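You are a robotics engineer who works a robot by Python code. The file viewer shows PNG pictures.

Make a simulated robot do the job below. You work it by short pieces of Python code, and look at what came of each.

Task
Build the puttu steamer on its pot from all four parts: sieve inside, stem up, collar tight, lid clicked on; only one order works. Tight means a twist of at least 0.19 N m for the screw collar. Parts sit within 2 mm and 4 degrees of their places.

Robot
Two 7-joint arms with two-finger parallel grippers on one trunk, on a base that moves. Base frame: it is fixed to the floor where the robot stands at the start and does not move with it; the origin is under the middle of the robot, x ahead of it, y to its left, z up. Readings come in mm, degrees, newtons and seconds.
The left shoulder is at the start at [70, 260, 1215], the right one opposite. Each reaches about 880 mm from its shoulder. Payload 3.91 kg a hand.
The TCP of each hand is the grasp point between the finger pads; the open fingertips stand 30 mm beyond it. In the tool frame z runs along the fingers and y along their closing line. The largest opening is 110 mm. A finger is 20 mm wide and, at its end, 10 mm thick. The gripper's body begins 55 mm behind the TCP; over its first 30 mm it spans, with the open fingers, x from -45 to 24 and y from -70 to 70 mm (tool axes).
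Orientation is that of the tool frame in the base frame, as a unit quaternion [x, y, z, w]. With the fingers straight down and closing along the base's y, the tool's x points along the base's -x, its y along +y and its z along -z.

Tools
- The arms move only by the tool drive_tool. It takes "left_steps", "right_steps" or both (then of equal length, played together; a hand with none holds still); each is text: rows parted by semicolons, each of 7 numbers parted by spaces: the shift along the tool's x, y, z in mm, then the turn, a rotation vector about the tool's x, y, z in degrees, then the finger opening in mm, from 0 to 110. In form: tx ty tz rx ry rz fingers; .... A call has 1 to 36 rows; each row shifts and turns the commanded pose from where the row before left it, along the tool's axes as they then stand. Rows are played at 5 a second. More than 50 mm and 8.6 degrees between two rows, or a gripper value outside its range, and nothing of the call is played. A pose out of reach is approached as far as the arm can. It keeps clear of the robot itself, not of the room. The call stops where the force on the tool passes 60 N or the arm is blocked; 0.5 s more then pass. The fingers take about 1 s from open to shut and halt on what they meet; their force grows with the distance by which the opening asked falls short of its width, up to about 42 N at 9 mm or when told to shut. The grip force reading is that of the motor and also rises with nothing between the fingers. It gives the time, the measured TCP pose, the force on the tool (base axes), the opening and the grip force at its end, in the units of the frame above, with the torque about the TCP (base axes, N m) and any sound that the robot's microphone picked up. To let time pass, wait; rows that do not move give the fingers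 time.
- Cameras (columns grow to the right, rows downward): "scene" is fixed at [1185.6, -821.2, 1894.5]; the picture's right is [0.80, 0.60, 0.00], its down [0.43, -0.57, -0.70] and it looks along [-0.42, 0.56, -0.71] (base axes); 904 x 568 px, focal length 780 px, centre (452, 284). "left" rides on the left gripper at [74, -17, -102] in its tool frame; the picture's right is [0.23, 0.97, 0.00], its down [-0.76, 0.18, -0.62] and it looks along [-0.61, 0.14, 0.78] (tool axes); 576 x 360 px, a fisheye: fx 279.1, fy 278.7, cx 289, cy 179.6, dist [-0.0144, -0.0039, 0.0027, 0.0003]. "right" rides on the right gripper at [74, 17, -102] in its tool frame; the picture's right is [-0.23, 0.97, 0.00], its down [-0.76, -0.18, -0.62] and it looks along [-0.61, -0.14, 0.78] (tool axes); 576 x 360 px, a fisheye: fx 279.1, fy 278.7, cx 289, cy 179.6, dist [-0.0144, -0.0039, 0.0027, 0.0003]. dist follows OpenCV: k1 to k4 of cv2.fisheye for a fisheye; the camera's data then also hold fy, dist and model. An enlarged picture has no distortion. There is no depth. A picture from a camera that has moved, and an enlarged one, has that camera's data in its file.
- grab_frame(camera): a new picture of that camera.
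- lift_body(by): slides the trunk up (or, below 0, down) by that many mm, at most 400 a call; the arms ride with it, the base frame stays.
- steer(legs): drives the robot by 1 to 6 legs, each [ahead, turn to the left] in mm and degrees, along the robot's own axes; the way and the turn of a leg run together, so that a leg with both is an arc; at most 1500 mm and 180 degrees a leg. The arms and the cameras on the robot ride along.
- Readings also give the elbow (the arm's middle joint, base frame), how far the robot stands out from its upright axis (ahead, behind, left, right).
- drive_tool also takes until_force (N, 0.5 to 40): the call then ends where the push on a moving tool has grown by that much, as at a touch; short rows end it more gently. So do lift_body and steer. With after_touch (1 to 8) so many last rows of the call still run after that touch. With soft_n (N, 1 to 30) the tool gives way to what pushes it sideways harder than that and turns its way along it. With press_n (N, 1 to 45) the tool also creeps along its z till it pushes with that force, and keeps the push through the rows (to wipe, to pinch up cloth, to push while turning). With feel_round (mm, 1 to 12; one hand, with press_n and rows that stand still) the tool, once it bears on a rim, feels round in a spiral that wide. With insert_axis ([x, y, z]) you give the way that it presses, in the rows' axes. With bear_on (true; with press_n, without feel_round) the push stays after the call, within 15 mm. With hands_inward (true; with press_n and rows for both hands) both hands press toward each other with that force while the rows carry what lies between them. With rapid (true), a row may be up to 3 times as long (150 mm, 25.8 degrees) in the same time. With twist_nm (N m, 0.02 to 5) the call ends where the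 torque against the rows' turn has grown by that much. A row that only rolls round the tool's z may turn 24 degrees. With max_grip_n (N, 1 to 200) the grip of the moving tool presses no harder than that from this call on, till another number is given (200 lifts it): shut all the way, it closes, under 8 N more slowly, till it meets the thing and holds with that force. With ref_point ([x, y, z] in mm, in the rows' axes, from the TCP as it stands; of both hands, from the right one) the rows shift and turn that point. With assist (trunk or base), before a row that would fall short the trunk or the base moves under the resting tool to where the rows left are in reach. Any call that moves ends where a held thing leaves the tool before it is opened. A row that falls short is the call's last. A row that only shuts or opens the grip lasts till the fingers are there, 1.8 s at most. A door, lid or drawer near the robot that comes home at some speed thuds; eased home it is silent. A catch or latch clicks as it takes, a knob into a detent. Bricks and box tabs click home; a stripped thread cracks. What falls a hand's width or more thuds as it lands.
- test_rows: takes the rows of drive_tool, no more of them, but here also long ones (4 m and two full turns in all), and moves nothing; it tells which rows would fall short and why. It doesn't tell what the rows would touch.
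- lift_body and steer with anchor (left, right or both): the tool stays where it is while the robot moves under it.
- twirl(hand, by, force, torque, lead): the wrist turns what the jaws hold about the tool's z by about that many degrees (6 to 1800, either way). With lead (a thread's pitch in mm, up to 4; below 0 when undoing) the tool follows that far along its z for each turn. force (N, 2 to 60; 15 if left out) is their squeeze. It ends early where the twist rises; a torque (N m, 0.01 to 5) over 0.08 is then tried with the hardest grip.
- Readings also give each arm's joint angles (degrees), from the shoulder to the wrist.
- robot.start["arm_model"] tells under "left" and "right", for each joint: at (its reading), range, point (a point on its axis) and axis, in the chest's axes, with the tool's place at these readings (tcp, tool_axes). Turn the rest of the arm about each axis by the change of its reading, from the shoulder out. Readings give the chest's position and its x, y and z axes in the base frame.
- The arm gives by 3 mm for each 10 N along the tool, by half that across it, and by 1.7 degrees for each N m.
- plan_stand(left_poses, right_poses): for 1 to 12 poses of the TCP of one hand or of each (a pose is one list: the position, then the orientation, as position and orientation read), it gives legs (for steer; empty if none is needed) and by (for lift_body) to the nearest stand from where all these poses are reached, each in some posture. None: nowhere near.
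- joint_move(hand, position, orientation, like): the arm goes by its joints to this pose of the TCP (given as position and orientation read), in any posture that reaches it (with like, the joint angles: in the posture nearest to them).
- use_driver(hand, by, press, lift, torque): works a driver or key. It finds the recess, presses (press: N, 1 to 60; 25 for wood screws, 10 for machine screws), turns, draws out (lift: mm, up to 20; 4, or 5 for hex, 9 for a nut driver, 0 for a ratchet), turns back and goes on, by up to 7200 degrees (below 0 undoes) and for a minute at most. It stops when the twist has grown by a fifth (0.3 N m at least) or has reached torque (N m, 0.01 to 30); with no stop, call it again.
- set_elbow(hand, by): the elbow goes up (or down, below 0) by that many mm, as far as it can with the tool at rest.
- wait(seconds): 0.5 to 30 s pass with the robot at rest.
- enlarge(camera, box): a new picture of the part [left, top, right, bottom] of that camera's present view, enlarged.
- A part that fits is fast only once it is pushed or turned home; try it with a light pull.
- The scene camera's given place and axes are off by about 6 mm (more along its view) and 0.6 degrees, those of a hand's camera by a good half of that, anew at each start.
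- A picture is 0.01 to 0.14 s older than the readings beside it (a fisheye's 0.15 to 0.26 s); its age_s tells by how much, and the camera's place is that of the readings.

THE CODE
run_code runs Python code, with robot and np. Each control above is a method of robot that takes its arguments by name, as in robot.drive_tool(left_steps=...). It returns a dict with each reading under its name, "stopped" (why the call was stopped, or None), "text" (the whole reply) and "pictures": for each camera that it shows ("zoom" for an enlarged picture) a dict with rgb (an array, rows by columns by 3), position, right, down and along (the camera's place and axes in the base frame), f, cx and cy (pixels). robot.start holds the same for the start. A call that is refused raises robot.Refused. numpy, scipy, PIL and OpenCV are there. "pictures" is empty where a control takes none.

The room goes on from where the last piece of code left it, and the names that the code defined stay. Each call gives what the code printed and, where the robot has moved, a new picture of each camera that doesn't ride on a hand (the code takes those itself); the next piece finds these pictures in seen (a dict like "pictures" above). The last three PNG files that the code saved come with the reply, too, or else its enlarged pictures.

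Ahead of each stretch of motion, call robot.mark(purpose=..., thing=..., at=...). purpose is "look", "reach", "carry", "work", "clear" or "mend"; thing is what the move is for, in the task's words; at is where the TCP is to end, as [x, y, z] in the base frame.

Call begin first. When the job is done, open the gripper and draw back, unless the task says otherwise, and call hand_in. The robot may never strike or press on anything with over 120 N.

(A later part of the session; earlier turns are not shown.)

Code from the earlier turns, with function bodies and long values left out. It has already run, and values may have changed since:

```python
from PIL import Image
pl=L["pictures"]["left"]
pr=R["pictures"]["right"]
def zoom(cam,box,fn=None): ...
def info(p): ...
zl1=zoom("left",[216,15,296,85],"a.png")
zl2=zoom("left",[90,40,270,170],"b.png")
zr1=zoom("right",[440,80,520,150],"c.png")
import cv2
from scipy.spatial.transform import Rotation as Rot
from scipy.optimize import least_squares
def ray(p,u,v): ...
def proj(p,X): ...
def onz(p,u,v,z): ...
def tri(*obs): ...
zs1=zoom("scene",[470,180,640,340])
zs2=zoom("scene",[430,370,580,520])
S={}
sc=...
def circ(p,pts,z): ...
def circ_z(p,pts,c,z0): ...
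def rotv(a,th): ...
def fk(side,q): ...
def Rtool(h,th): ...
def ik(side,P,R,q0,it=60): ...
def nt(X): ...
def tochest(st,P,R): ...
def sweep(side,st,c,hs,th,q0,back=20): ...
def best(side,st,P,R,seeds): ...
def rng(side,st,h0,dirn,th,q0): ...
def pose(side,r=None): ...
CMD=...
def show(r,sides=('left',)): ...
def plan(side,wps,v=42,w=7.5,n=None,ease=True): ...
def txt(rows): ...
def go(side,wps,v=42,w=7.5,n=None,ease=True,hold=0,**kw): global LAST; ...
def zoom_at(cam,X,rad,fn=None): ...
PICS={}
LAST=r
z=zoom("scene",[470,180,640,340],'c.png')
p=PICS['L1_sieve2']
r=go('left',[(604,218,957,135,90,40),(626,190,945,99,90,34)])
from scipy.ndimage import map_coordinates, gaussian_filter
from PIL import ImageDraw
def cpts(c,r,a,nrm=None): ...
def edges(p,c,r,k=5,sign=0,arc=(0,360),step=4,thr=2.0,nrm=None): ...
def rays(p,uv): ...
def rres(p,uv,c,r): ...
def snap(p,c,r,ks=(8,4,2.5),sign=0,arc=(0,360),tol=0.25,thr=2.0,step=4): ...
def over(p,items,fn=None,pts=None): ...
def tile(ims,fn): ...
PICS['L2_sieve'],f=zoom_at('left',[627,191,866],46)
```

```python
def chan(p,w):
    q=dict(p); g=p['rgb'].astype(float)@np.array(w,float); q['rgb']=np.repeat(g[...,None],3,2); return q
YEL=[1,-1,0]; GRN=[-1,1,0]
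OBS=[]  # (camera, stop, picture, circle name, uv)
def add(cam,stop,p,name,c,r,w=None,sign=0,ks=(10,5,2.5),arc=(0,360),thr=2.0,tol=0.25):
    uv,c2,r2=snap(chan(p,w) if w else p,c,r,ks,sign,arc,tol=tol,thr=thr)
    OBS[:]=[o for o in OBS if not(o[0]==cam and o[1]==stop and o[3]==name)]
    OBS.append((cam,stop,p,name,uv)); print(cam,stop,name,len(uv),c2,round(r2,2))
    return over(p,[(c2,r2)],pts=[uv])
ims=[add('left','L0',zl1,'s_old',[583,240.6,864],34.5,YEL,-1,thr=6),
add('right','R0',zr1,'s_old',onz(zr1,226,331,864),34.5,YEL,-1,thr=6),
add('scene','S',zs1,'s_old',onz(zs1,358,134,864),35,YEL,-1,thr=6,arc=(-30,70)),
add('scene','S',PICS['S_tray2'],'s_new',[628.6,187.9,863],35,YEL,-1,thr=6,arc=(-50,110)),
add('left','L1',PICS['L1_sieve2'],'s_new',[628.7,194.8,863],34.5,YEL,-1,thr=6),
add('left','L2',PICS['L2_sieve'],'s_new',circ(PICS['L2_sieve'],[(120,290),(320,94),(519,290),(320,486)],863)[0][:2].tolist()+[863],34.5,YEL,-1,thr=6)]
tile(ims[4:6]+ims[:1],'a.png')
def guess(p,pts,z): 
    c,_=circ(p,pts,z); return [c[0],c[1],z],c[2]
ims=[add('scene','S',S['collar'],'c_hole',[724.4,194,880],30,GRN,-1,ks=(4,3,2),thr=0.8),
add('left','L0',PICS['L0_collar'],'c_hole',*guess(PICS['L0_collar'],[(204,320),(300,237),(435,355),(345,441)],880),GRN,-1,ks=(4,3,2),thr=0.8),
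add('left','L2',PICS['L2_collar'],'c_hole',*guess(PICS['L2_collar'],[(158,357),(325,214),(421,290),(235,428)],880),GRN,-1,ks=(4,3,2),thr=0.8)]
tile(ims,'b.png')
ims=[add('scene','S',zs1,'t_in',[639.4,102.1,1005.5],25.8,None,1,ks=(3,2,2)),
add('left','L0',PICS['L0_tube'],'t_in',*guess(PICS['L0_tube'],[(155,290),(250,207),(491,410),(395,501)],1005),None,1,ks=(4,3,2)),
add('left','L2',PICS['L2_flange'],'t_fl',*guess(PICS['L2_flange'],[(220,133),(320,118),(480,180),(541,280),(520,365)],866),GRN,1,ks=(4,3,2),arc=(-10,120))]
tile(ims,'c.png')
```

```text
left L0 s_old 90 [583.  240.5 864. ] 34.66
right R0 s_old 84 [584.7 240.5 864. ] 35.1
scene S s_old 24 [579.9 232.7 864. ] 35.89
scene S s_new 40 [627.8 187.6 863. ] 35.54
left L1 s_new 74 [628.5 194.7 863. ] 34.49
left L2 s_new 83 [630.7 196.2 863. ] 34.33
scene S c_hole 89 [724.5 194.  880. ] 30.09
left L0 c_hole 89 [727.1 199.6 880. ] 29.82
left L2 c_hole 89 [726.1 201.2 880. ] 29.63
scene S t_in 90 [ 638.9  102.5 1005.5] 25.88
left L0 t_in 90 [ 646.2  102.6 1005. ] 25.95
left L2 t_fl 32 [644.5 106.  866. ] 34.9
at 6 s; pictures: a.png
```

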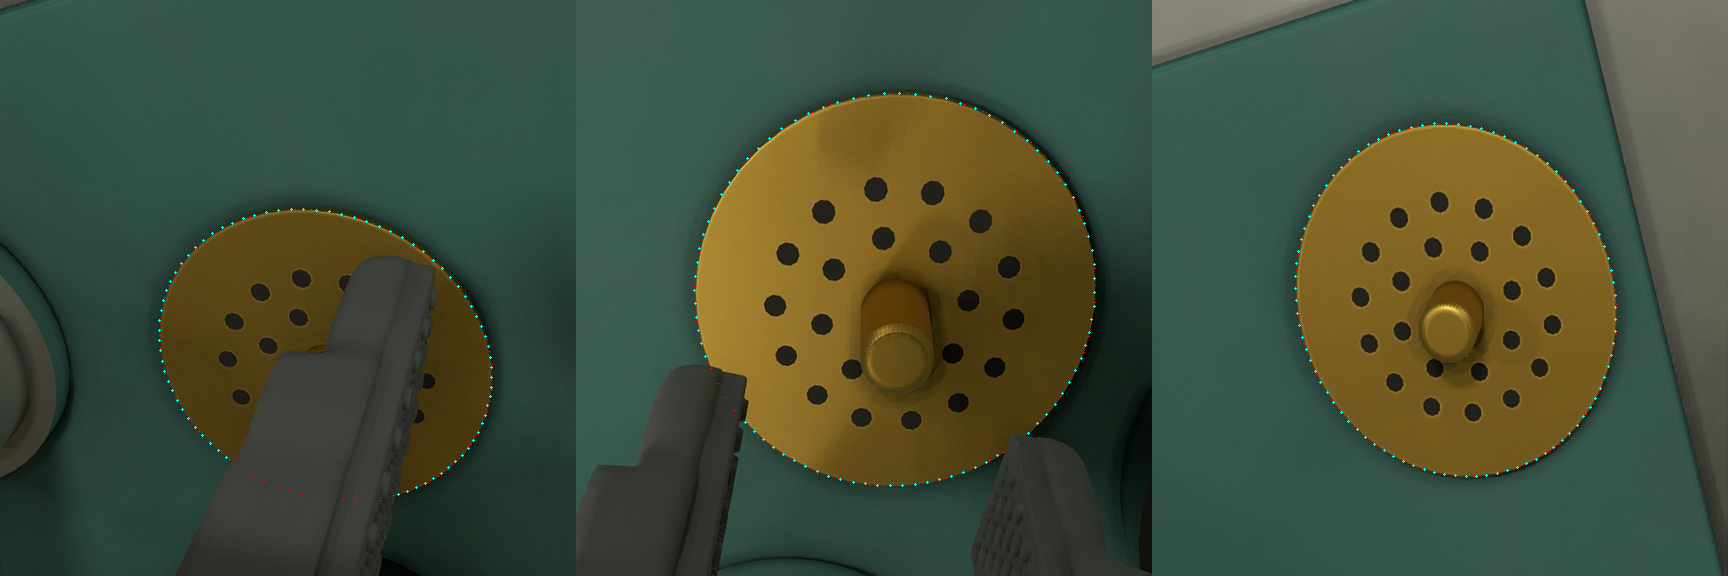

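```python
def corr(p,d):
    """camera corrected by d=(shift, rotvec deg) in the camera's own axes"""
    q=dict(p); A=np.c_[p['right'],p['down'],p['along']]
    q['position']=np.array(p['position'])+A@d[:3]; B=A@Rot.from_rotvec(np.radians(d[3:6])).as_matrix()
    q['right'],q['down'],q['along']=B.T; return q
P_,R_=pose('left'); p=PICS['L2_sieve']
MOUNT={'left':dict(position=R_.T@(p['position']-P_),right=R_.T@p['right'],down=R_.T@p['down'],along=R_.T@p['along'])}
print({k:np.round(v,3).tolist() for k,v in MOUNT['left'].items()})
def intool(cam,p): q=dict(p); q.update(MOUNT[cam]); return q
pt=intool('left',p); print(proj(pt,[[10,-17.25,30],[10,17.25,30],[-10,17.25,30]]))
print(onz(pt,170,375,30),onz(pt,433,435,30))
pt1=intool('left',PICS['L1_sieve']); print(onz(pt1,129,385,30),onz(pt1,472,459,30))
pt0=intool('left',PICS['L0_collar']); print(onz(pt0,146,117,30))
PTS=[('scene','S',zs1,'k1',(267,84)),('left','L0',pl,'k1',(273.5,4.5)),('right','R0',zr1,'k1',(283,183)),('left','L1',PICS['L1_full'],'k1',(329,7)),
('scene','S',zs1,'k2',(664,124)),('left','L0',pl,'k2',(310.3,137.3)),('right','R0',zr1,'k2',(377,497)),
('scene','S',zs1,'k3',(192,484)),('left','L0',PICS['L0_tube'],'k3',(84,39)),('left','L1',PICS['L1_full'],'k3',(39.3,130.5))]
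FING=[]
CIR={'s_old':[583,240,862,35],'s_new':[629,195,862,35],'c_hole':[725,198,880,30],'t_in':[643,103,1005,26],'t_fl':[643,103,866,35.3]}
KP={'k1':[512,249,859],'k2':[713,355,859],'k3':[660,-32,859]}
CAL={}; STOP={}
def BA(ties=None,verbose=True):
    cams=['scene','left','right']; stops=sorted({o[1] for o in OBS+PTS if o[0]!='scene'}); cn=list(CIR); kn=list(KP)
    def unpack(x):
        i=0; C={}; St={'S':np.zeros(6)}; Ci={}; K={}
        for c in cams: C[c]=x[i:i+6]; i+=6
        for s in stops: St[s]=x[i:i+6]; i+=6
        for c in cn: Ci[c]=x[i:i+4]; i+=4
        for k in kn: K[k]=x[i:i+3]; i+=3
        return C,St,Ci,K
    def res(x):
        C,St,Ci,K=unpack(x); r=[]
        for c in cams: r+=list(C[c][:3]/(5 if c=='scene' else 2.5))+list(C[c][3:]/(0.45 if c=='scene' else 0.3))
        for s in stops: r+=list(St[s][:3]/0.5)+list(St[s][3:]/0.12)
        for cam,s,p,nm,uv in OBS:
            q=corr(p,C[cam]+St[s]); e=rres(q,uv[::2],Ci[nm][:3],Ci[nm][3]); r+=list(e/(0.25 if cam=='scene' else 0.12)*np.sqrt(6/len(e)))
        for cam,s,p,nm,uv in PTS:
            o,d=ray(corr(p,C[cam]+St[s]),*uv); w=K[nm]-o; r+=list((w-d*(w@d))/1.0)
        for cam,p,uv,X,sg in FING:
            o,d=ray(corr(intool(cam,p),C[cam]),*uv); w=np.array(X)-o; r+=list((w-d*(w@d))/sg)
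        if ties: r+=ties(Ci,K)
        return np.array(r)
    x0=np.concatenate([CAL.get(c,np.zeros(6)) for c in cams]+[STOP.get(s,np.zeros(6)) for s in stops]+[CIR[c] for c in cn]+[KP[k] for k in kn]).astype(float)
    f=least_squares(res,x0,method='lm'); C,St,Ci,K=unpack(f.x)
    sd=unpack(np.sqrt(np.diag(np.linalg.pinv(f.jac.T@f.jac))))
    CAL.update(C); STOP.update(St); CIR.update(Ci); KP.update(K)
    if verbose:
        print('cost',f.cost)
        with np.printoptions(precision=2):
            for c in cams: print(c,C[c],sd[0][c])
            for s in stops: print(s,St[s])
            for c in cn: print(c,Ci[c],sd[2][c])
            for k in kn: print(k,K[k])
def ties(Ci,K): return [(Ci['s_old'][2]-Ci['s_new'][2])/0.1,(Ci['s_old'][3]-Ci['s_new'][3])/0.05,(Ci['t_in'][0]-Ci['t_fl'][0])/0.1,(Ci['t_in'][1]-Ci['t_fl'][1])/0.1,(K['k1'][2]-K['k2'][2])/0.5,(K['k1'][2]-K['k3'][2])/0.5]
BA(ties)
q=corr(pt,CAL['left']); print(onz(q,170,375,30),onz(q,433,435,30))
```

```text
{'position': [73.49, -17.332, -102.197], 'right': [0.227, 0.974, 0.002], 'down': [-0.761, 0.179, -0.624], 'along': [-0.608, 0.141, 0.782]}
[[177.4 384.5]
 [430.  438.7]
 [387.8 558.8]]
[ 11.1 -18.4  30. ] [10.6 17.5 30. ]
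[ 10.8 -23.3  30. ] [10.8 23.2 30. ]
[ 10.9 -55.8  30. ]
cost 11.508017821308671
scene [ 3.47 -4.28  2.99 -0.15  0.09  0.14] [3.59 3.33 3.71 0.12 0.13 0.17]
left [ 0.57  1.27 -0.13  0.1  -0.17  0.1 ] [0.69 1.4  1.6  0.13 0.15 0.15]
right [-0.17 -0.78  0.82  0.19 -0.11 -0.05] [1.53 1.91 1.89 0.18 0.18 0.21]
L0 [ 0.17 -0.1  -0.41  0.03  0.08 -0.02]
L1 [-0.16  0.05  0.43 -0.01 -0.02  0.03]
L2 [ 0.02  0.1  -0.02 -0.01 -0.09  0.01]
R0 [-0.01 -0.03  0.03  0.03 -0.02 -0.01]
s_old [583.61 240.39 859.8   35.11] [0.65 0.63 2.28 0.1 ]
s_new [631.49 194.04 859.8   35.12] [0.64 0.64 2.28 0.11]
c_hole [728.28 199.08 877.93  30.05] [0.78 0.78 2.24 0.09]
t_in [ 644.79  103.84 1007.61   25.77] [0.71 0.65 2.07 0.09]
t_fl [644.79 103.84 865.05  35.13] [0.71 0.66 2.26 0.2 ]
k1 [512.87 251.2  854.6 ]
k2 [715.45 357.92 854.56]
k3 [661.41 -32.26 854.64]
[ 10.1 -18.1  30. ] [ 9.6 18.  30. ]
at 6 s; pictures: none, as the robot has not moved
```

```python
FING+=[('left',PICS['L2_sieve'],(170,375),(10,-18.0,30),0.5),('left',PICS['L2_sieve'],(433,435),(10,18.0,30),0.5),('left',PICS['L0_collar'],(146,117),(10,-55.75,30),0.6)]
BA(ties,False); print(CIR['s_new'])
r=go('left',[(630.8,193.6,915,99,90,32),(630.8,193.6,895.5,99,90,30)],v=20,hold=1)
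def grip(side,w,**kw):
    global LAST
    r=robot.drive_tool(**{side+'_steps':f"0 0 0 0 0 0 {w}"},**kw); LAST=r; CMD[side][4]=w; show(r,(side,)); return r
PICS['L3_sieve'],f=zoom_at('left',[631.5,194,862],46,'a.png')
r=grip('left',0,max_grip_n=25)
PICS['L3_sieve_g'],f=zoom_at('left',[631.5,194,862],46,'b.png')
```

```text
[631.5 194.1 859.8  35.1]
t 7.9 stopped None
left [633.3 194.1 895.2] dP [ 2.5  0.5 -0.3] dR [0.1 0.2 0.2] F [0.4, -0.2, -0.3] M [0.0, -0.03, 0.01] w 30.4 g 0.0 
  q [99.1, 11.9, -127.0, 67.8, -60.1, 21.2, 67.7] elb [444.2, 315.4, 1256.9]
["left joints allow a turn about the tool's z of: [250.0, -120.0]"]
t 9.5 stopped None
left [632.  194.4 894.9] dP [ 1.2  0.8 -0.6] dR [0.1 0.2 0.2] F [0.4, 0.3, -0.7] M [0.01, 0.04, 0.0] w 10.7 g 22.5 
  q [99.1, 11.9, -127.0, 67.7, -60.1, 21.1, 67.7] elb [443.9, 312.3, 1254.0]
["left joints allow a turn about the tool's z of: [250.0, -120.0]"]
at 9 s; pictures: scene, a.png, b.png
```

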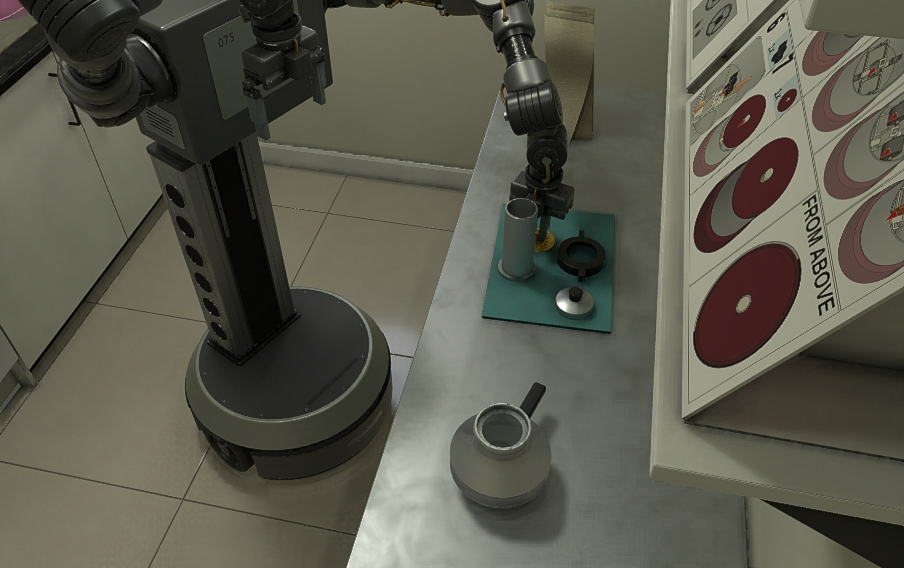

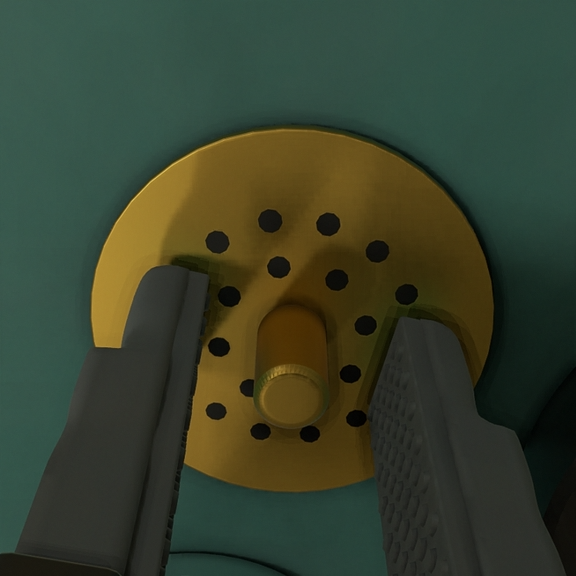

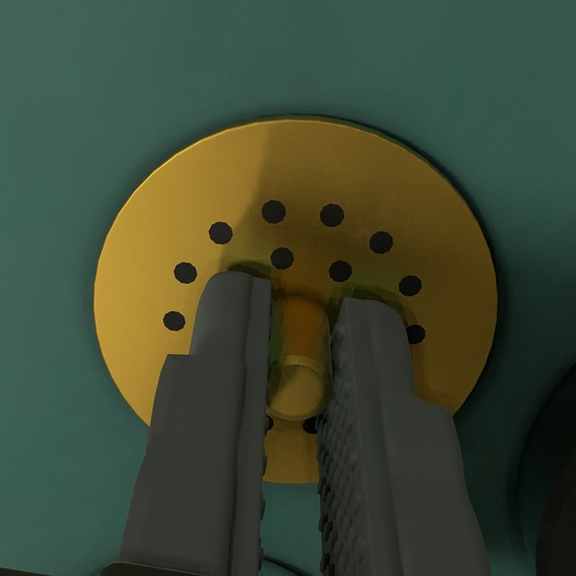

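```python
def sim(legs,x=0,y=0,h=0):
    out=[]
    for a,t in legs:
        for i in range(10):
            x+=a/10*np.cos(np.radians(h+t/20)); y+=a/10*np.sin(np.radians(h+t/20)); h+=t/10; out.append((x,y,h))
    return np.array(out)
f=least_squares(lambda q:sim([(70,q[0]),(q[1],0),(70,-2-q[0])])[-1,:2]-[290,-267],[-50,280]); print(f.x)
LEGS=[[70,round(f.x[0],1)],[round(f.x[1]),0],[70,round(-2-f.x[0],1)]]
for x,y,h in sim(LEGS)[4::5]:
    Rb=rotv([0,0,1],np.radians(h)); print(np.array([x,y,h]),'base nt',nt([x,y]),'left',np.array([x,y,0])+Rb@[540,70,0],'r elbow',np.array([x,y,0])+Rb@[316,-440,0])
for q in [(262,372),(190,315),(430,248),(25,165)]: print('floor',onz(pr,q[0]/2,q[1]/2,0))
for q in [(0,400),(160,200),(0,568),(250,568)]: print('scene floor',onz(sc,*q,0))
add('left','L3',PICS['L3_sieve'],'s_new',*guess(PICS['L3_sieve'],[(92,300),(295,128),(493,310),(300,491)],860),YEL,-1,thr=6)
BA(ties)
```

```text
[-51.  267.1]
[ 33.9  -7.7 -25.5] base nt [ 27.5 -21.3] left [ 551.4 -177.     0. ] r elbow [ 129.7 -540.8    0. ]
[ 61.1 -29.2 -51. ] base nt [ 43.1 -52.3] left [ 455.4 -404.8    0. ] r elbow [ -81.9 -551.6    0. ]
[ 145.2 -132.9  -51. ] base nt [  75.4 -181.8] left [ 539.4 -508.5    0. ] r elbow [   2.1 -655.4    0. ]
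[ 229.2 -236.7  -51. ] base nt [ 107.7 -311.3] left [ 623.4 -612.3    0. ] r elbow [  86.1 -759.1    0. ]
[ 256.3 -258.4  -26.5] base nt [ 123.  -342.5] left [ 770.8 -436.7    0. ] r elbow [ 342.7 -793.2    0. ]
[ 289.9 -267.    -2. ] base nt [ 150.  -364.5] left [ 832.1 -215.8    0. ] r elbow [ 590.4 -717.7    0. ]
floor [ 1133.8 -1462.5     0. ]
floor [  835.1 -1625.1     0. ]
floor [ 858.7 -666.6    0. ]
floor [   12.1 -2090.7     0. ]
scene floor [-722.8 -531.3   -0. ]
scene floor [-1105.3   352.9    -0. ]
scene floor [-243.  -815.6    0. ]
scene floor [ 256.7 -436.1    0. ]
left L3 s_new 56 [631.9 194.6 860. ] 34.93
cost 13.22288037100801
scene [ 3.83 -3.91  2.34 -0.15  0.08  0.12] [3.49 3.2  3.49 0.12 0.13 0.16]
left [ 0.54  1.1  -0.06  0.07 -0.18  0.06] [0.43 0.49 0.93 0.12 0.14 0.15]
right [-0.3  -0.69  0.9   0.18 -0.12 -0.04] [1.49 1.82 1.78 0.18 0.18 0.21]
L0 [ 0.15 -0.06 -0.4   0.03  0.08 -0.02]
L1 [-0.26  0.14  0.51 -0.02 -0.03  0.03]
L2 [ 0.18  0.26  0.06 -0.03 -0.06  0.03]
L3 [-0.32 -0.29 -0.17  0.04 -0.06 -0.02]
R0 [-0.01 -0.03  0.04  0.03 -0.02 -0.01]
s_old [583.85 240.22 859.72  35.11] [0.46 0.45 1.08 0.08]
s_new [631.76 193.86 859.72  35.13] [0.45 0.47 1.07 0.09]
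c_hole [728.57 198.96 877.87  30.06] [0.58 0.61 1.08 0.07]
t_in [ 645.05  103.68 1007.51   25.79] [0.55 0.54 0.98 0.08]
t_fl [645.05 103.68 865.1   35.17] [0.55 0.55 1.16 0.19]
k1 [513.1  250.99 854.55]
k2 [715.67 357.78 854.51]
k3 [661.81 -32.53 854.59]
at 9 s; pictures: none, as the robot has not moved
```

```python
robot.mark(purpose="carry",thing="sieve",at=[862,-270,993])
r=robot.lift_body(by=95); LAST=r
for s in CMD: CMD[s][0]=CMD[s][0]+[0,0,95]
show(r,('left','right')); print(r['chest position'])
r=go('left',[(618,198,1048,99,90,0),(580,150,1066,95,90,0),(540,65,1066,90,90,0)])
PICS['L4_sieve'],f=zoom_at('left',CMD['left'][0]-[0,0,35],46,'a.png')
```

```text
t 11.5 stopped None
left [632.1 194.2 990.2] dP [ 1.3  0.6 -0.3] dR [0.1 0.1 0.1] F [-0.5, 0.2, -0.7] M [0.01, -0.01, 0.01] w 10.4 g 22.4 
  q [99.4, 11.8, -127.8, 68.1, -59.3, 21.4, 68.2] elb [444.0, 312.2, 1352.6]
right [ 362.  -136.2 1331.6] dP [ 0.1  0.1 -0.3] dR [0.  0.1 0. ] F [-0.1, -0.2, 0.6] M [0.04, 0.01, 0.03] w 109.9 g 0.1 
  q [135.8, 23.6, -86.6, 122.3, -83.7, 46.9, -167.2] elb [320.8, -382.1, 1566.1]
[-0.3, -0.6, 1309.0]
t 13.5 stopped None
left [ 540.7   64.1 1063. ] dP [ 0.7 -0.9 -3. ] dR [0.1 0.1 0.1] F [-0.7, -0.4, 0.0] M [0.01, -0.01, -0.05] w 10.4 g 21.8 
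  q [107.3, 5.1, -116.0, 89.3, -65.9, 17.5, 84.1] elb [434.6, 267.6, 1412.0]
["left joints allow a turn about the tool's z of: [270.0, -90.0]"]
at 13 s; pictures: scene, a.png
```

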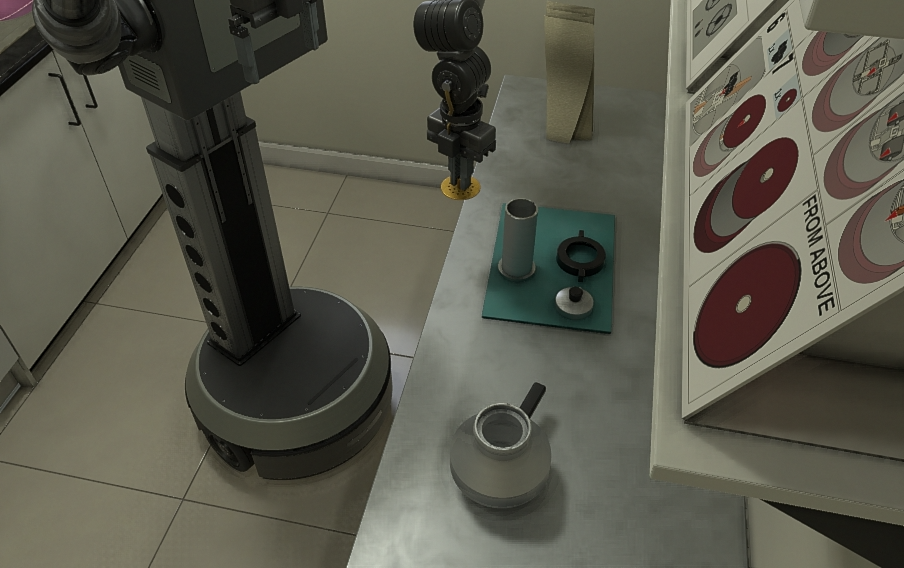

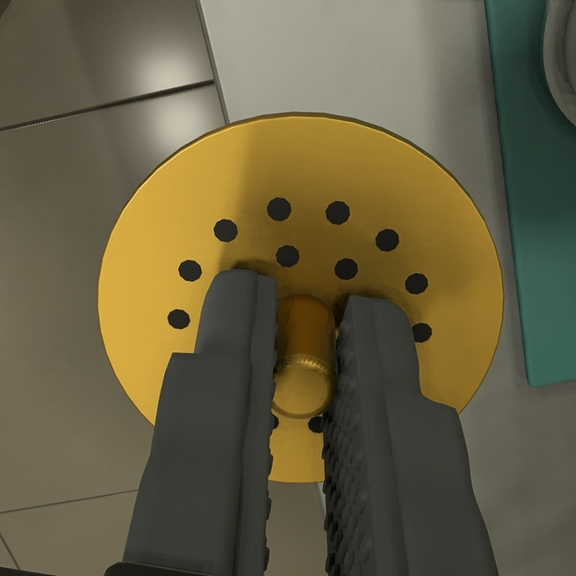

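```python
r=robot.steer(legs=LEGS); LAST=r
print(r['text'])
f=robot.grab_frame(camera='left')['pictures']['left']
Image.fromarray(f['rgb']).resize((1152,720),Image.LANCZOS).save('b.png')
```

```text
time: 20.0
left_position: [837.5, -239.4, 1063.0]
left_orientation: [0.724, 0.689, 0.002, 0.0]
left_contact_force: [0.2, -0.4, -1.7]
left_moment: [0.0, 0.01, -0.03]
left_grip_width: 10.4
left_grip_force: 22.2
left_joint angles: [107.2, 5.1, -115.9, 89.2, -66.0, 17.3, 84.1]
left_elbow: [747.5, -33.9, 1409.2]
right_position: [648.4, -431.4, 1331.7]
right_orientation: [0.027, 1.0, 0.0, 0.0]
right_contact_force: [0.4, -0.3, -0.8]
right_moment: [0.0, 0.01, -0.01]
right_grip_width: 109.9
right_grip_force: 0.0
right_joint angles: [135.8, 23.6, -86.6, 122.3, -83.8, 46.9, -167.3]
right_elbow: [592.2, -671.3, 1568.2]
trunk travel left (down, up): [-820.0, 120.0]
robot x, y, heading: [293.6, -276.2, -3.0]
stands out: [596.0, 284.0, 334.0, 445.0]
chest position: [295.1, -274.2, 1310.0]
chest axes: [[0.9985, -0.0545, 0.0], [0.0545, 0.9985, 0.001], [0.0, -0.001, 1.0]]
at 20 s; pictures: scene, b.png
```

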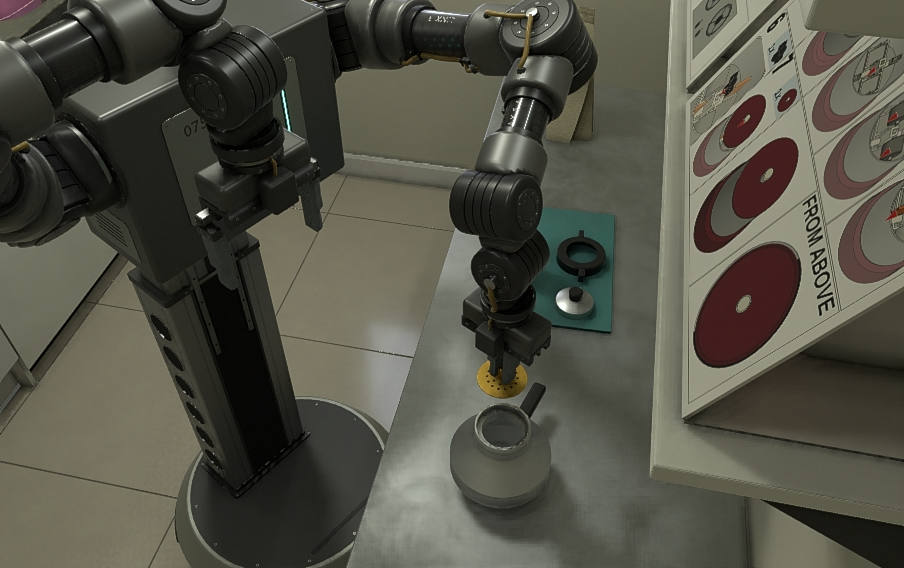

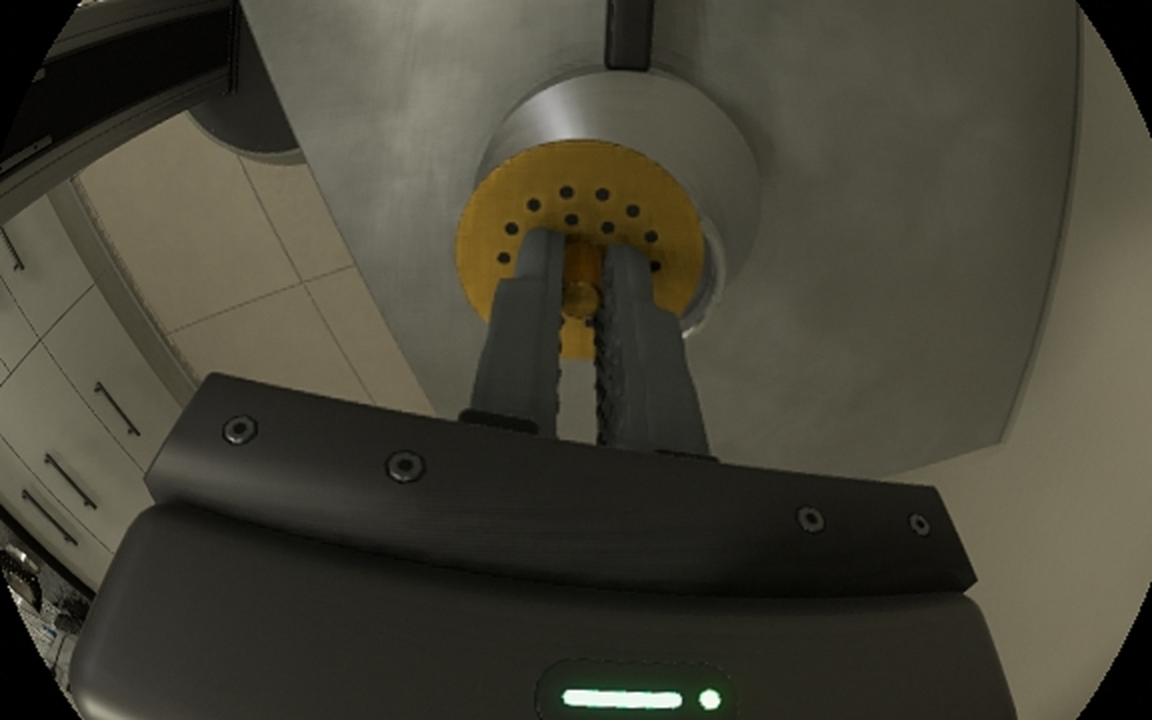

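```python
CMD['left']=[np.array([837.0,-239.0,1064.]),Rtool(87.1,90),87.1,90.,0.]
CMD['right']=[np.array([648.4,-431.4,1331.8]),Rtool(177,90),177.,90.,110.]
def cc(p,cam): return corr(p,CAL[cam])
def fit3(p,uv,c,r,tilt=False):
    """centre of a circle of known radius from one picture"""
    def f(q):
        n_=np.array([q[3],q[4],1.]) if tilt else np.array([0,0,1.]); n_/=np.linalg.norm(n_)
        d=rays(p,uv); o=np.array(p['position']); P=o+d*(((q[:3]-o)@n_)/(d@n_))[:,None]
        return np.linalg.norm(P-q[:3],axis=1)-r
    s=least_squares(f,list(c)+([0,0] if tilt else []),loss='cauchy',f_scale=0.2); return s.x,float(np.std(s.fun))
P_,R_=pose('left')
ph,f=zoom_at('left',P_-[0,0,35],46)
q=cc(ph,'left'); uv,c,r_=snap(chan(q,YEL),P_-[0,0,35],35,(12,5,2.5),-1,thr=6)
print(c,r_,len(uv)); x,e=fit3(q,uv,c,35.13); print(x,e,'tool',R_.T@(x-P_)); x2,e=fit3(q,uv,c,35.13,True); print(x2[:3],np.degrees(x2[3:]),e)
SIE_T=R_.T@(x-P_)
ps=zoom('scene',[455,345,550,465],'a.png'); qs=cc(ps,'scene')
uv2,c2,r2=snap(chan(qs,YEL),x,35.13,(15,6,2.5),-1,thr=6); print('scene sees',c2,r2,len(uv2))
over(qs,[(x,35.13)],'a.png',[uv2])
PICS['L5_pot'],_=zoom_at('left',[864,-270,930],95,'b.png')
add('scene','S',S['neck'],'n_in',[860.1,-274.1,968],37.2,None,1,ks=(3,2,2))
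p=PICS['L0_pot']; c,r_=guess(p,[(41,316),(130,319),(227,396),(140,397),(200,408)],968); print(c,r_)
tile([over(p,[(c,r_)])],'c.png')
```

```text
[ 838.5 -239.4 1028. ] 35.54199166690345 28
[ 838.3 -238.6 1029.6] 0.0321991585478317 tool [ 0.8  0.7 33.4]
[ 838.3 -238.5 1029.6] [0.3 0.3] 0.02449955599952087
scene sees [ 838.7 -240.4 1029.6] 35.197025545575194 40
scene S n_in 90 [ 860.  -274.1  968. ] 37.25
[np.float64(870.5139174538979), np.float64(-281.18253038316493), 968] 36.82114217589669
at 20 s; pictures: a.png, b.png, c.png
```

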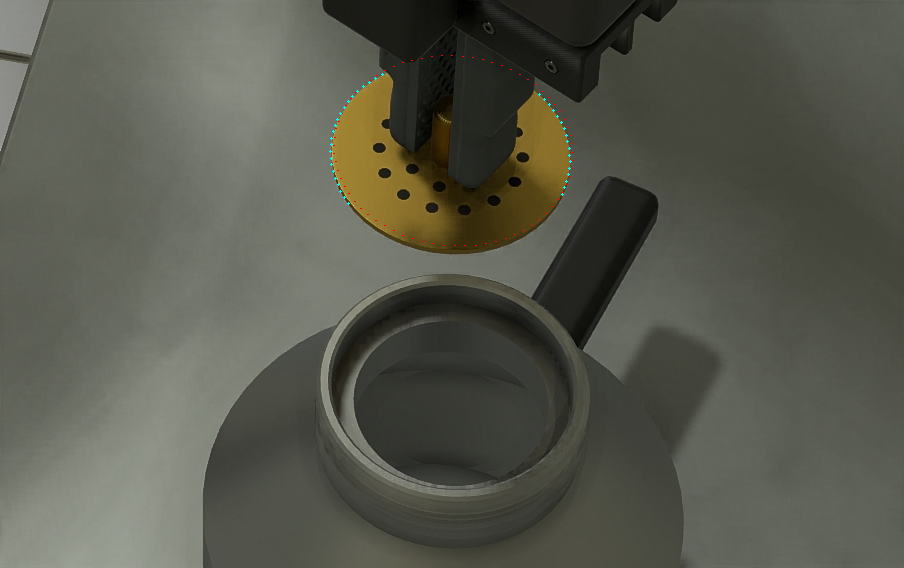

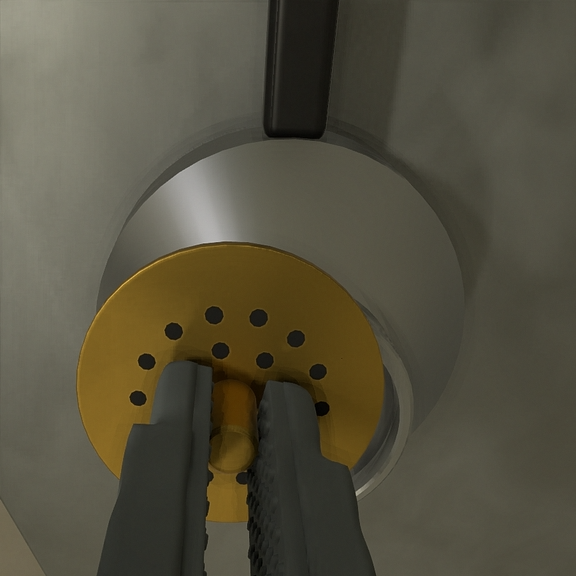

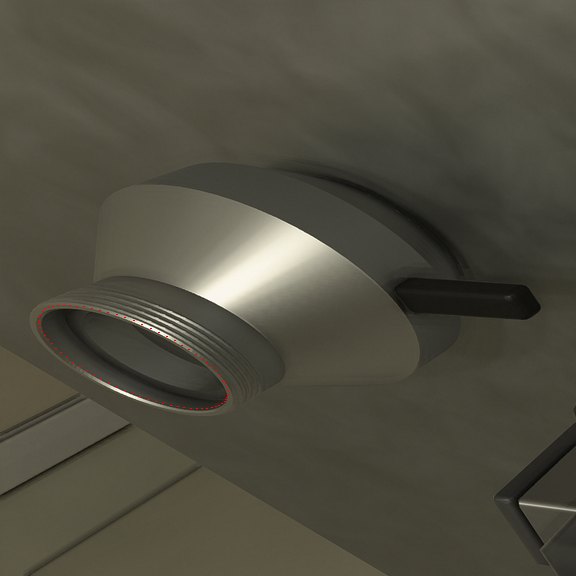

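```python
p=PICS['L0_pot']
i1=add('left','L0',p,'n_in',*guess(p,[(41,316),(130,319),(227,396),(140,397),(200,408)],968),None,1,ks=(3,2,2),tol=0.4)
p=PICS['L5_pot']
i2=add('left','L5',p,'p_sh',*guess(p,[(97,290),(150,185),(290,139),(420,188),(465,295),(440,390)],903),None,0,ks=(4,3,2),thr=0.8,arc=(-30,180))
i3=add('scene','S',zs2,'p_sh',[860.1,-274.1,902],74.9,None,0,ks=(4,3,2),thr=0.8,tol=0.4)
add('left','L5',ph,'s_h5',[838.3,-238.6,1029.6],35.1,YEL,-1,thr=6,ks=(8,4,2.5))
add('scene','S',ps,'s_h5',onz(ps,451,152,1029.6),35.1,YEL,-1,thr=6,ks=(8,4,2.5))
CIR.update(n_in=[864,-272,968,37.2],p_sh=[864,-272,902,75],s_h5=[838.3,-238.6,1029.6,35.1])
ties0=ties
def ties(Ci,K): return ties0(Ci,K)+[(Ci['n_in'][0]-Ci['p_sh'][0])/0.15,(Ci['n_in'][1]-Ci['p_sh'][1])/0.15,(Ci['s_h5'][3]-Ci['s_new'][3])/0.05]
BA(ties)
tile([i1,i2,i3],'d.png')
```

```text
left L0 n_in 50 [ 872.  -281.5  968. ] 36.65
left L5 p_sh 48 [ 865.9 -275.2  903. ] 75.66
scene S p_sh 79 [ 860.1 -274.5  902. ] 74.83
left L5 s_h5 29 [ 838.1 -237.6 1029.6] 34.99
scene S s_h5 39 [ 835.5 -244.6 1029.6] 35.23
cost 43.45637604763312
scene [ 4.94 -1.13  7.85 -0.03  0.08  0.08] [1.75 2.   2.5  0.08 0.07 0.09]
left [ 0.66  1.17  0.06  0.08 -0.17  0.01] [0.33 0.47 0.89 0.1  0.1  0.1 ]
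right [-0.15 -0.48  1.06  0.17 -0.11 -0.04] [1.39 1.81 1.74 0.18 0.18 0.21]
L0 [ 0.54 -0.27 -0.36 -0.01  0.01 -0.07]
L1 [-0.39  0.26  0.46 -0.05 -0.05  0.02]
L2 [ 0.2   0.42 -0.09 -0.05 -0.05  0.05]
L3 [-0.29 -0.16 -0.34  0.01 -0.06 -0.02]
L5 [0.02 0.   0.42 0.07 0.13 0.02]
R0 [-0.01 -0.02  0.04  0.03 -0.02 -0.01]
s_old [584.03 240.12 860.04  35.1 ] [0.44 0.41 1.03 0.07]
s_new [631.96 193.84 860.05  35.1 ] [0.4  0.41 1.03 0.07]
c_hole [728.67 198.98 878.2   30.04] [0.49 0.46 1.02 0.06]
t_in [ 645.51  103.59 1007.32   25.82] [0.39 0.4  0.94 0.06]
t_fl [645.49 103.58 865.1   35.08] [0.39 0.41 1.07 0.17]
n_in [ 865.64 -273.04  974.81   36.31] [0.71 0.82 0.98 0.08]
p_sh [ 865.59 -273.08  909.13   73.87] [0.72 0.81 1.08 0.17]
s_h5 [ 838.75 -239.01 1028.56   35.12] [0.61 0.71 0.97 0.08]
k1 [513.39 250.84 855.03]
k2 [715.52 357.5  854.99]
k3 [662.27 -32.33 855.11]
at 20 s; pictures: none, as the robot has not moved
```

View /workdir/runs/start0/d.png

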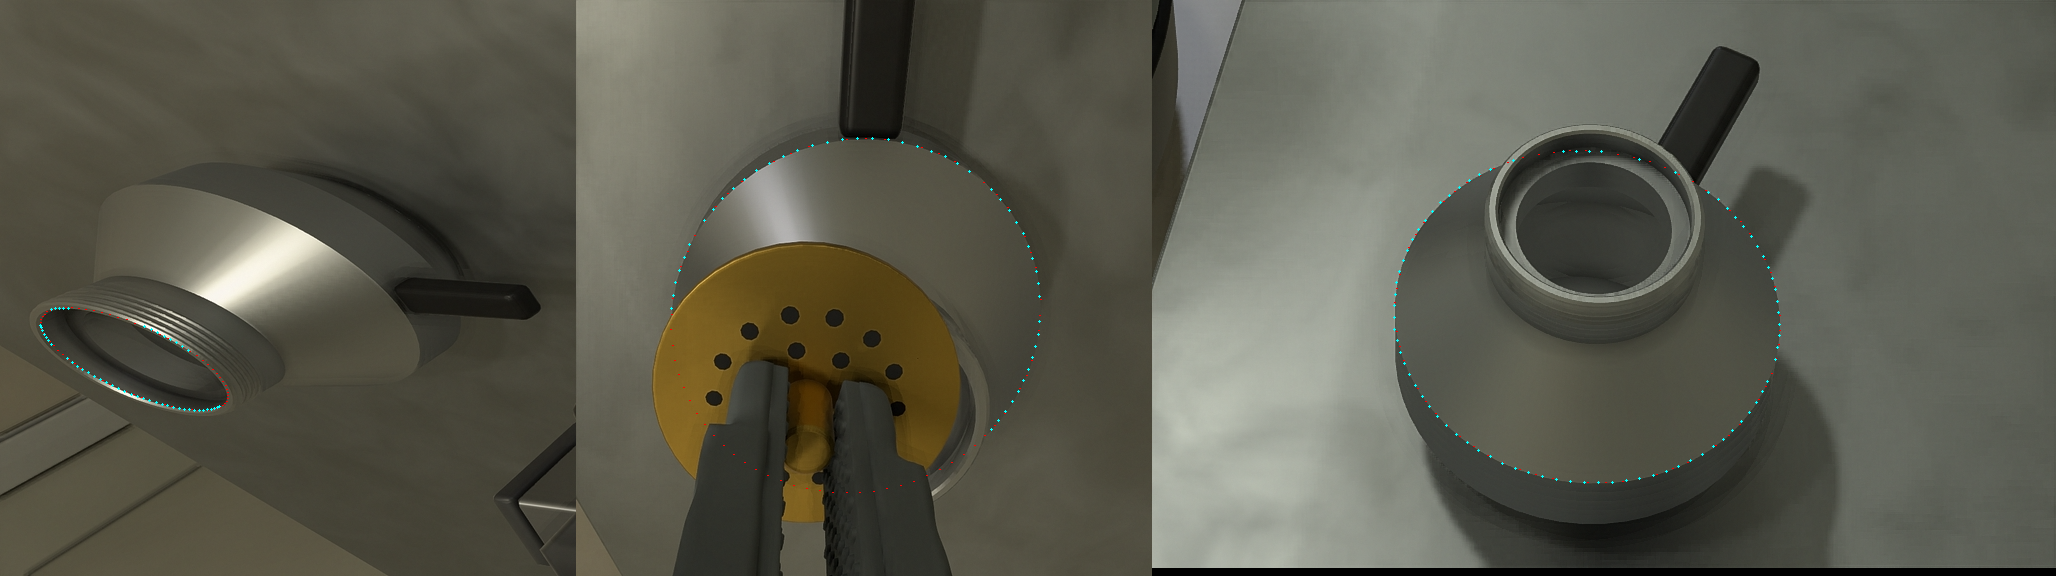

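```python
OBS[:]=[o for o in OBS if not(o[1]=='L0' and o[3]=='n_in')]
BA(ties)
c=CIR['n_in']; h=80
R=Rtool(h,90); T=np.array([c[0],c[1],c[2]+15])-R@SIE_T; print(T)
robot.mark(purpose="carry",thing="sieve",at=[float(T[0]),float(T[1]),float(T[2]-23)])
r=go('left',[(T[0]-5,T[1]+6,T[2]+18,82,90,0),(T[0],T[1],T[2],h,90,0)],v=20,hold=2)
PICS['L6'],f=zoom_at('left',[c[0],c[1],c[2]+5],52,'a.png')
PICS['S6']=zoom('scene',[455,375,550,470],'b.png')
```

```text
cost 17.569962338976364
scene [ 5.58 -4.85  4.58 -0.18  0.03  0.11] [1.78 2.15 2.95 0.09 0.07 0.1 ]
left [ 0.22  1.29  0.    0.15 -0.06  0.04] [0.38 0.47 0.91 0.11 0.11 0.11]
right [-0.18 -0.66  1.06  0.18 -0.11 -0.06] [1.43 1.82 1.75 0.18 0.18 0.21]
L0 [ 0.08 -0.02 -0.3   0.    0.03 -0.03]
L1 [-0.22  0.15  0.41 -0.03 -0.04  0.02]
L2 [ 0.21  0.21  0.09 -0.03 -0.09  0.  ]
L3 [-0.33 -0.36 -0.28  0.04 -0.06 -0.02]
L5 [-0.04  0.11  0.1   0.03  0.1   0.02]
R0 [-0.01 -0.03  0.04  0.03 -0.02 -0.01]
s_old [583.79 240.27 859.71  35.1 ] [0.46 0.44 1.05 0.07]
s_new [631.68 194.   859.71  35.11] [0.43 0.44 1.05 0.08]
c_hole [728.44 199.22 877.87  30.03] [0.54 0.51 1.04 0.06]
t_in [ 645.18  103.9  1007.56   25.74] [0.41 0.44 0.96 0.06]
t_fl [645.17 103.9  864.95  35.09] [0.42 0.46 1.1  0.18]
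n_in [ 865.57 -273.13  975.38   36.84] [0.73 0.83 1.38 0.14]
p_sh [ 865.52 -273.16  909.11   74.04] [0.74 0.82 1.47 0.23]
s_h5 [ 838.49 -238.83 1029.09   35.14] [0.62 0.72 1.14 0.09]
k1 [513.05 250.97 854.57]
k2 [715.43 357.83 854.52]
k3 [661.89 -31.98 854.63]
[ 864.8 -273.8 1023.8]
t 21.7 stopped None
left [ 865.7 -272.7 1023.8] dP [0.9 1.1 0. ] dR [ 0.2 -0.3  0.2] F [-0.8, -0.6, -0.2] M [-0.03, -0.02, 0.01] w 10.4 g 22.3 
  q [102.4, -2.6, -120.1, 75.2, -63.3, 19.3, 72.4] elb [745.3, -82.8, 1378.5]
["left joints allow a turn about the tool's z of: [260.0, -110.0]"]
at 22 s; pictures: scene, a.png, b.png
```

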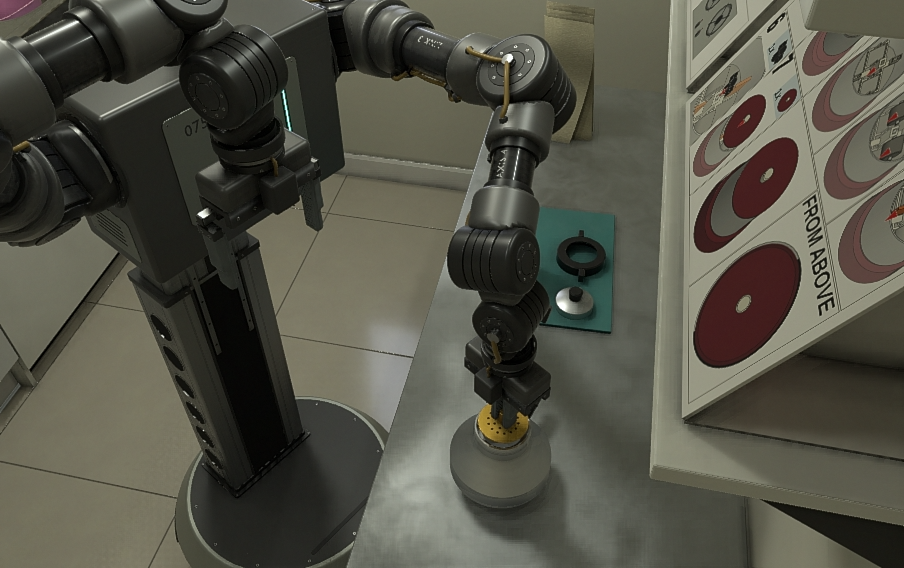

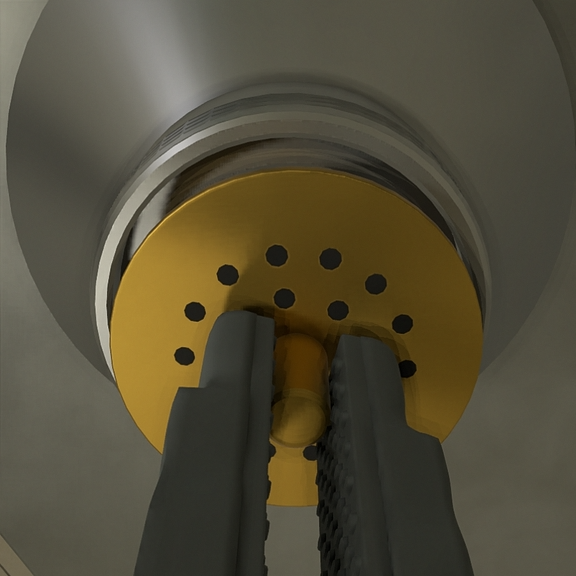

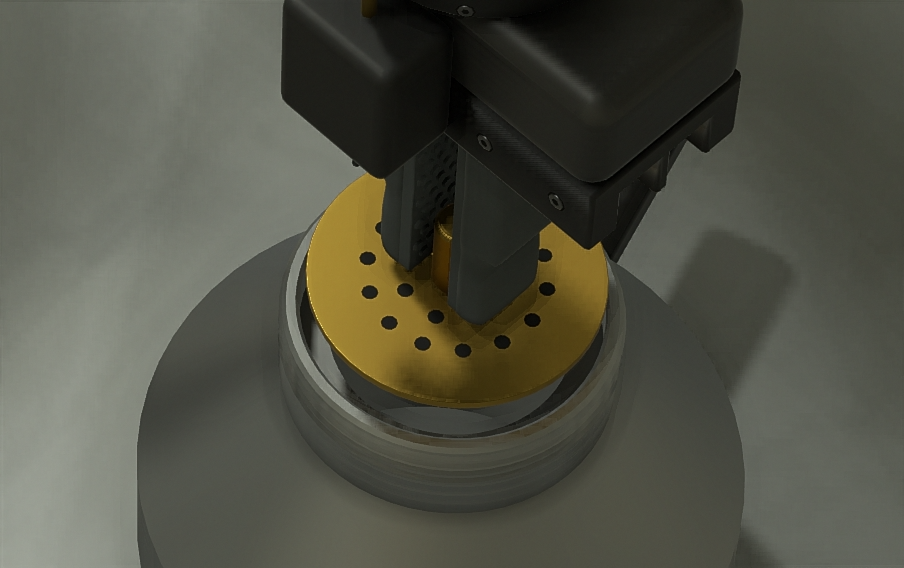

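```python
p=PICS['L6']; P_,R_=pose('left'); sh=P_+R_@SIE_T
i1=add('left','L6',p,'n_in',*guess(p,[(107,300),(130,222),(200,160),(300,137),(400,167),(460,225)],975),None,1,ks=(3,2,2),arc=(-10,170))
i2=add('left','L6',p,'s_h6',*guess(p,[(110,340),(150,232),(300,170),(440,230),(483,340),(310,505)],sh[2]),YEL,-1,thr=6,ks=(6,4,2.5))
p=PICS['S6']
i3=add('scene','S',p,'s_h6',*guess(p,[(307,272),(350,195),(609,285),(460,401),(350,365)],sh[2]),YEL,-1,thr=4,ks=(4,3,2.5))
CIR['s_h6']=list(sh)+[35.1]
ties1=ties
def ties(Ci,K): return ties1(Ci,K)+[(Ci['s_h6'][3]-Ci['s_new'][3])/0.05]
BA(ties); print(sh)
tile([i1,i2],'a.png'); i3.save('b.png')
```

```text
left L6 n_in 20 [ 866.5 -273.5  975. ] 38.67
left L6 s_h6 31 [ 866.6 -270.5  990.4] 34.81
scene S s_h6 37 [ 864.7 -281.   990.4] 35.0
cost 51.471304986705405
scene [ 8.32 -8.73  7.49 -0.28 -0.05  0.02] [1.55 2.03 2.62 0.08 0.06 0.09]
left [-0.26  0.94  0.04  0.01  0.12 -0.01] [0.37 0.47 0.9  0.1  0.11 0.11]
right [ 1.25 -0.47  2.15  0.17 -0.09 -0.09] [1.41 1.81 1.75 0.18 0.18 0.21]
L0 [-0.03 -0.14 -0.15  0.1  -0.02 -0.08]
L1 [-0.22  0.27  0.43 -0.04 -0.06  0.01]
L2 [ 0.14  0.19 -0.14 -0.01 -0.09  0.01]
L3 [-0.34 -0.28 -0.52  0.03 -0.07 -0.02]
L5 [ 0.1   0.43 -1.23 -0.02  0.21  0.08]
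L6 [-0.08 -0.29  1.66 -0.09 -0.02 -0.01]
R0 [ 0.05 -0.02  0.09  0.03 -0.01 -0.02]
s_old [583.61 240.31 860.78  34.95] [0.46 0.44 1.04 0.07]
s_new [631.48 194.38 860.78  34.93] [0.42 0.44 1.03 0.08]
c_hole [727.8  199.78 878.93  29.93] [0.52 0.49 1.03 0.06]
t_in [ 644.86  104.72 1008.38   25.62] [0.4  0.42 0.95 0.06]
t_fl [644.87 104.73 866.28  35.11] [0.4  0.44 1.08 0.17]
n_in [ 866.34 -272.2   979.46   37.02] [0.53 0.64 1.13 0.12]
p_sh [ 866.21 -272.18  912.77   73.58] [0.54 0.65 1.27 0.2 ]
s_h5 [ 838.88 -237.57 1031.7    34.94] [0.48 0.6  1.03 0.09]
s_h6 [ 866.79 -272.07  989.84   34.9 ] [0.53 0.64 1.11 0.09]
k1 [513.15 250.8  855.55]
k2 [714.66 357.78 855.5 ]
k3 [661.97 -30.53 855.59]
[ 866.6 -271.9  990.4]
at 22 s; pictures: a.png, b.png
```

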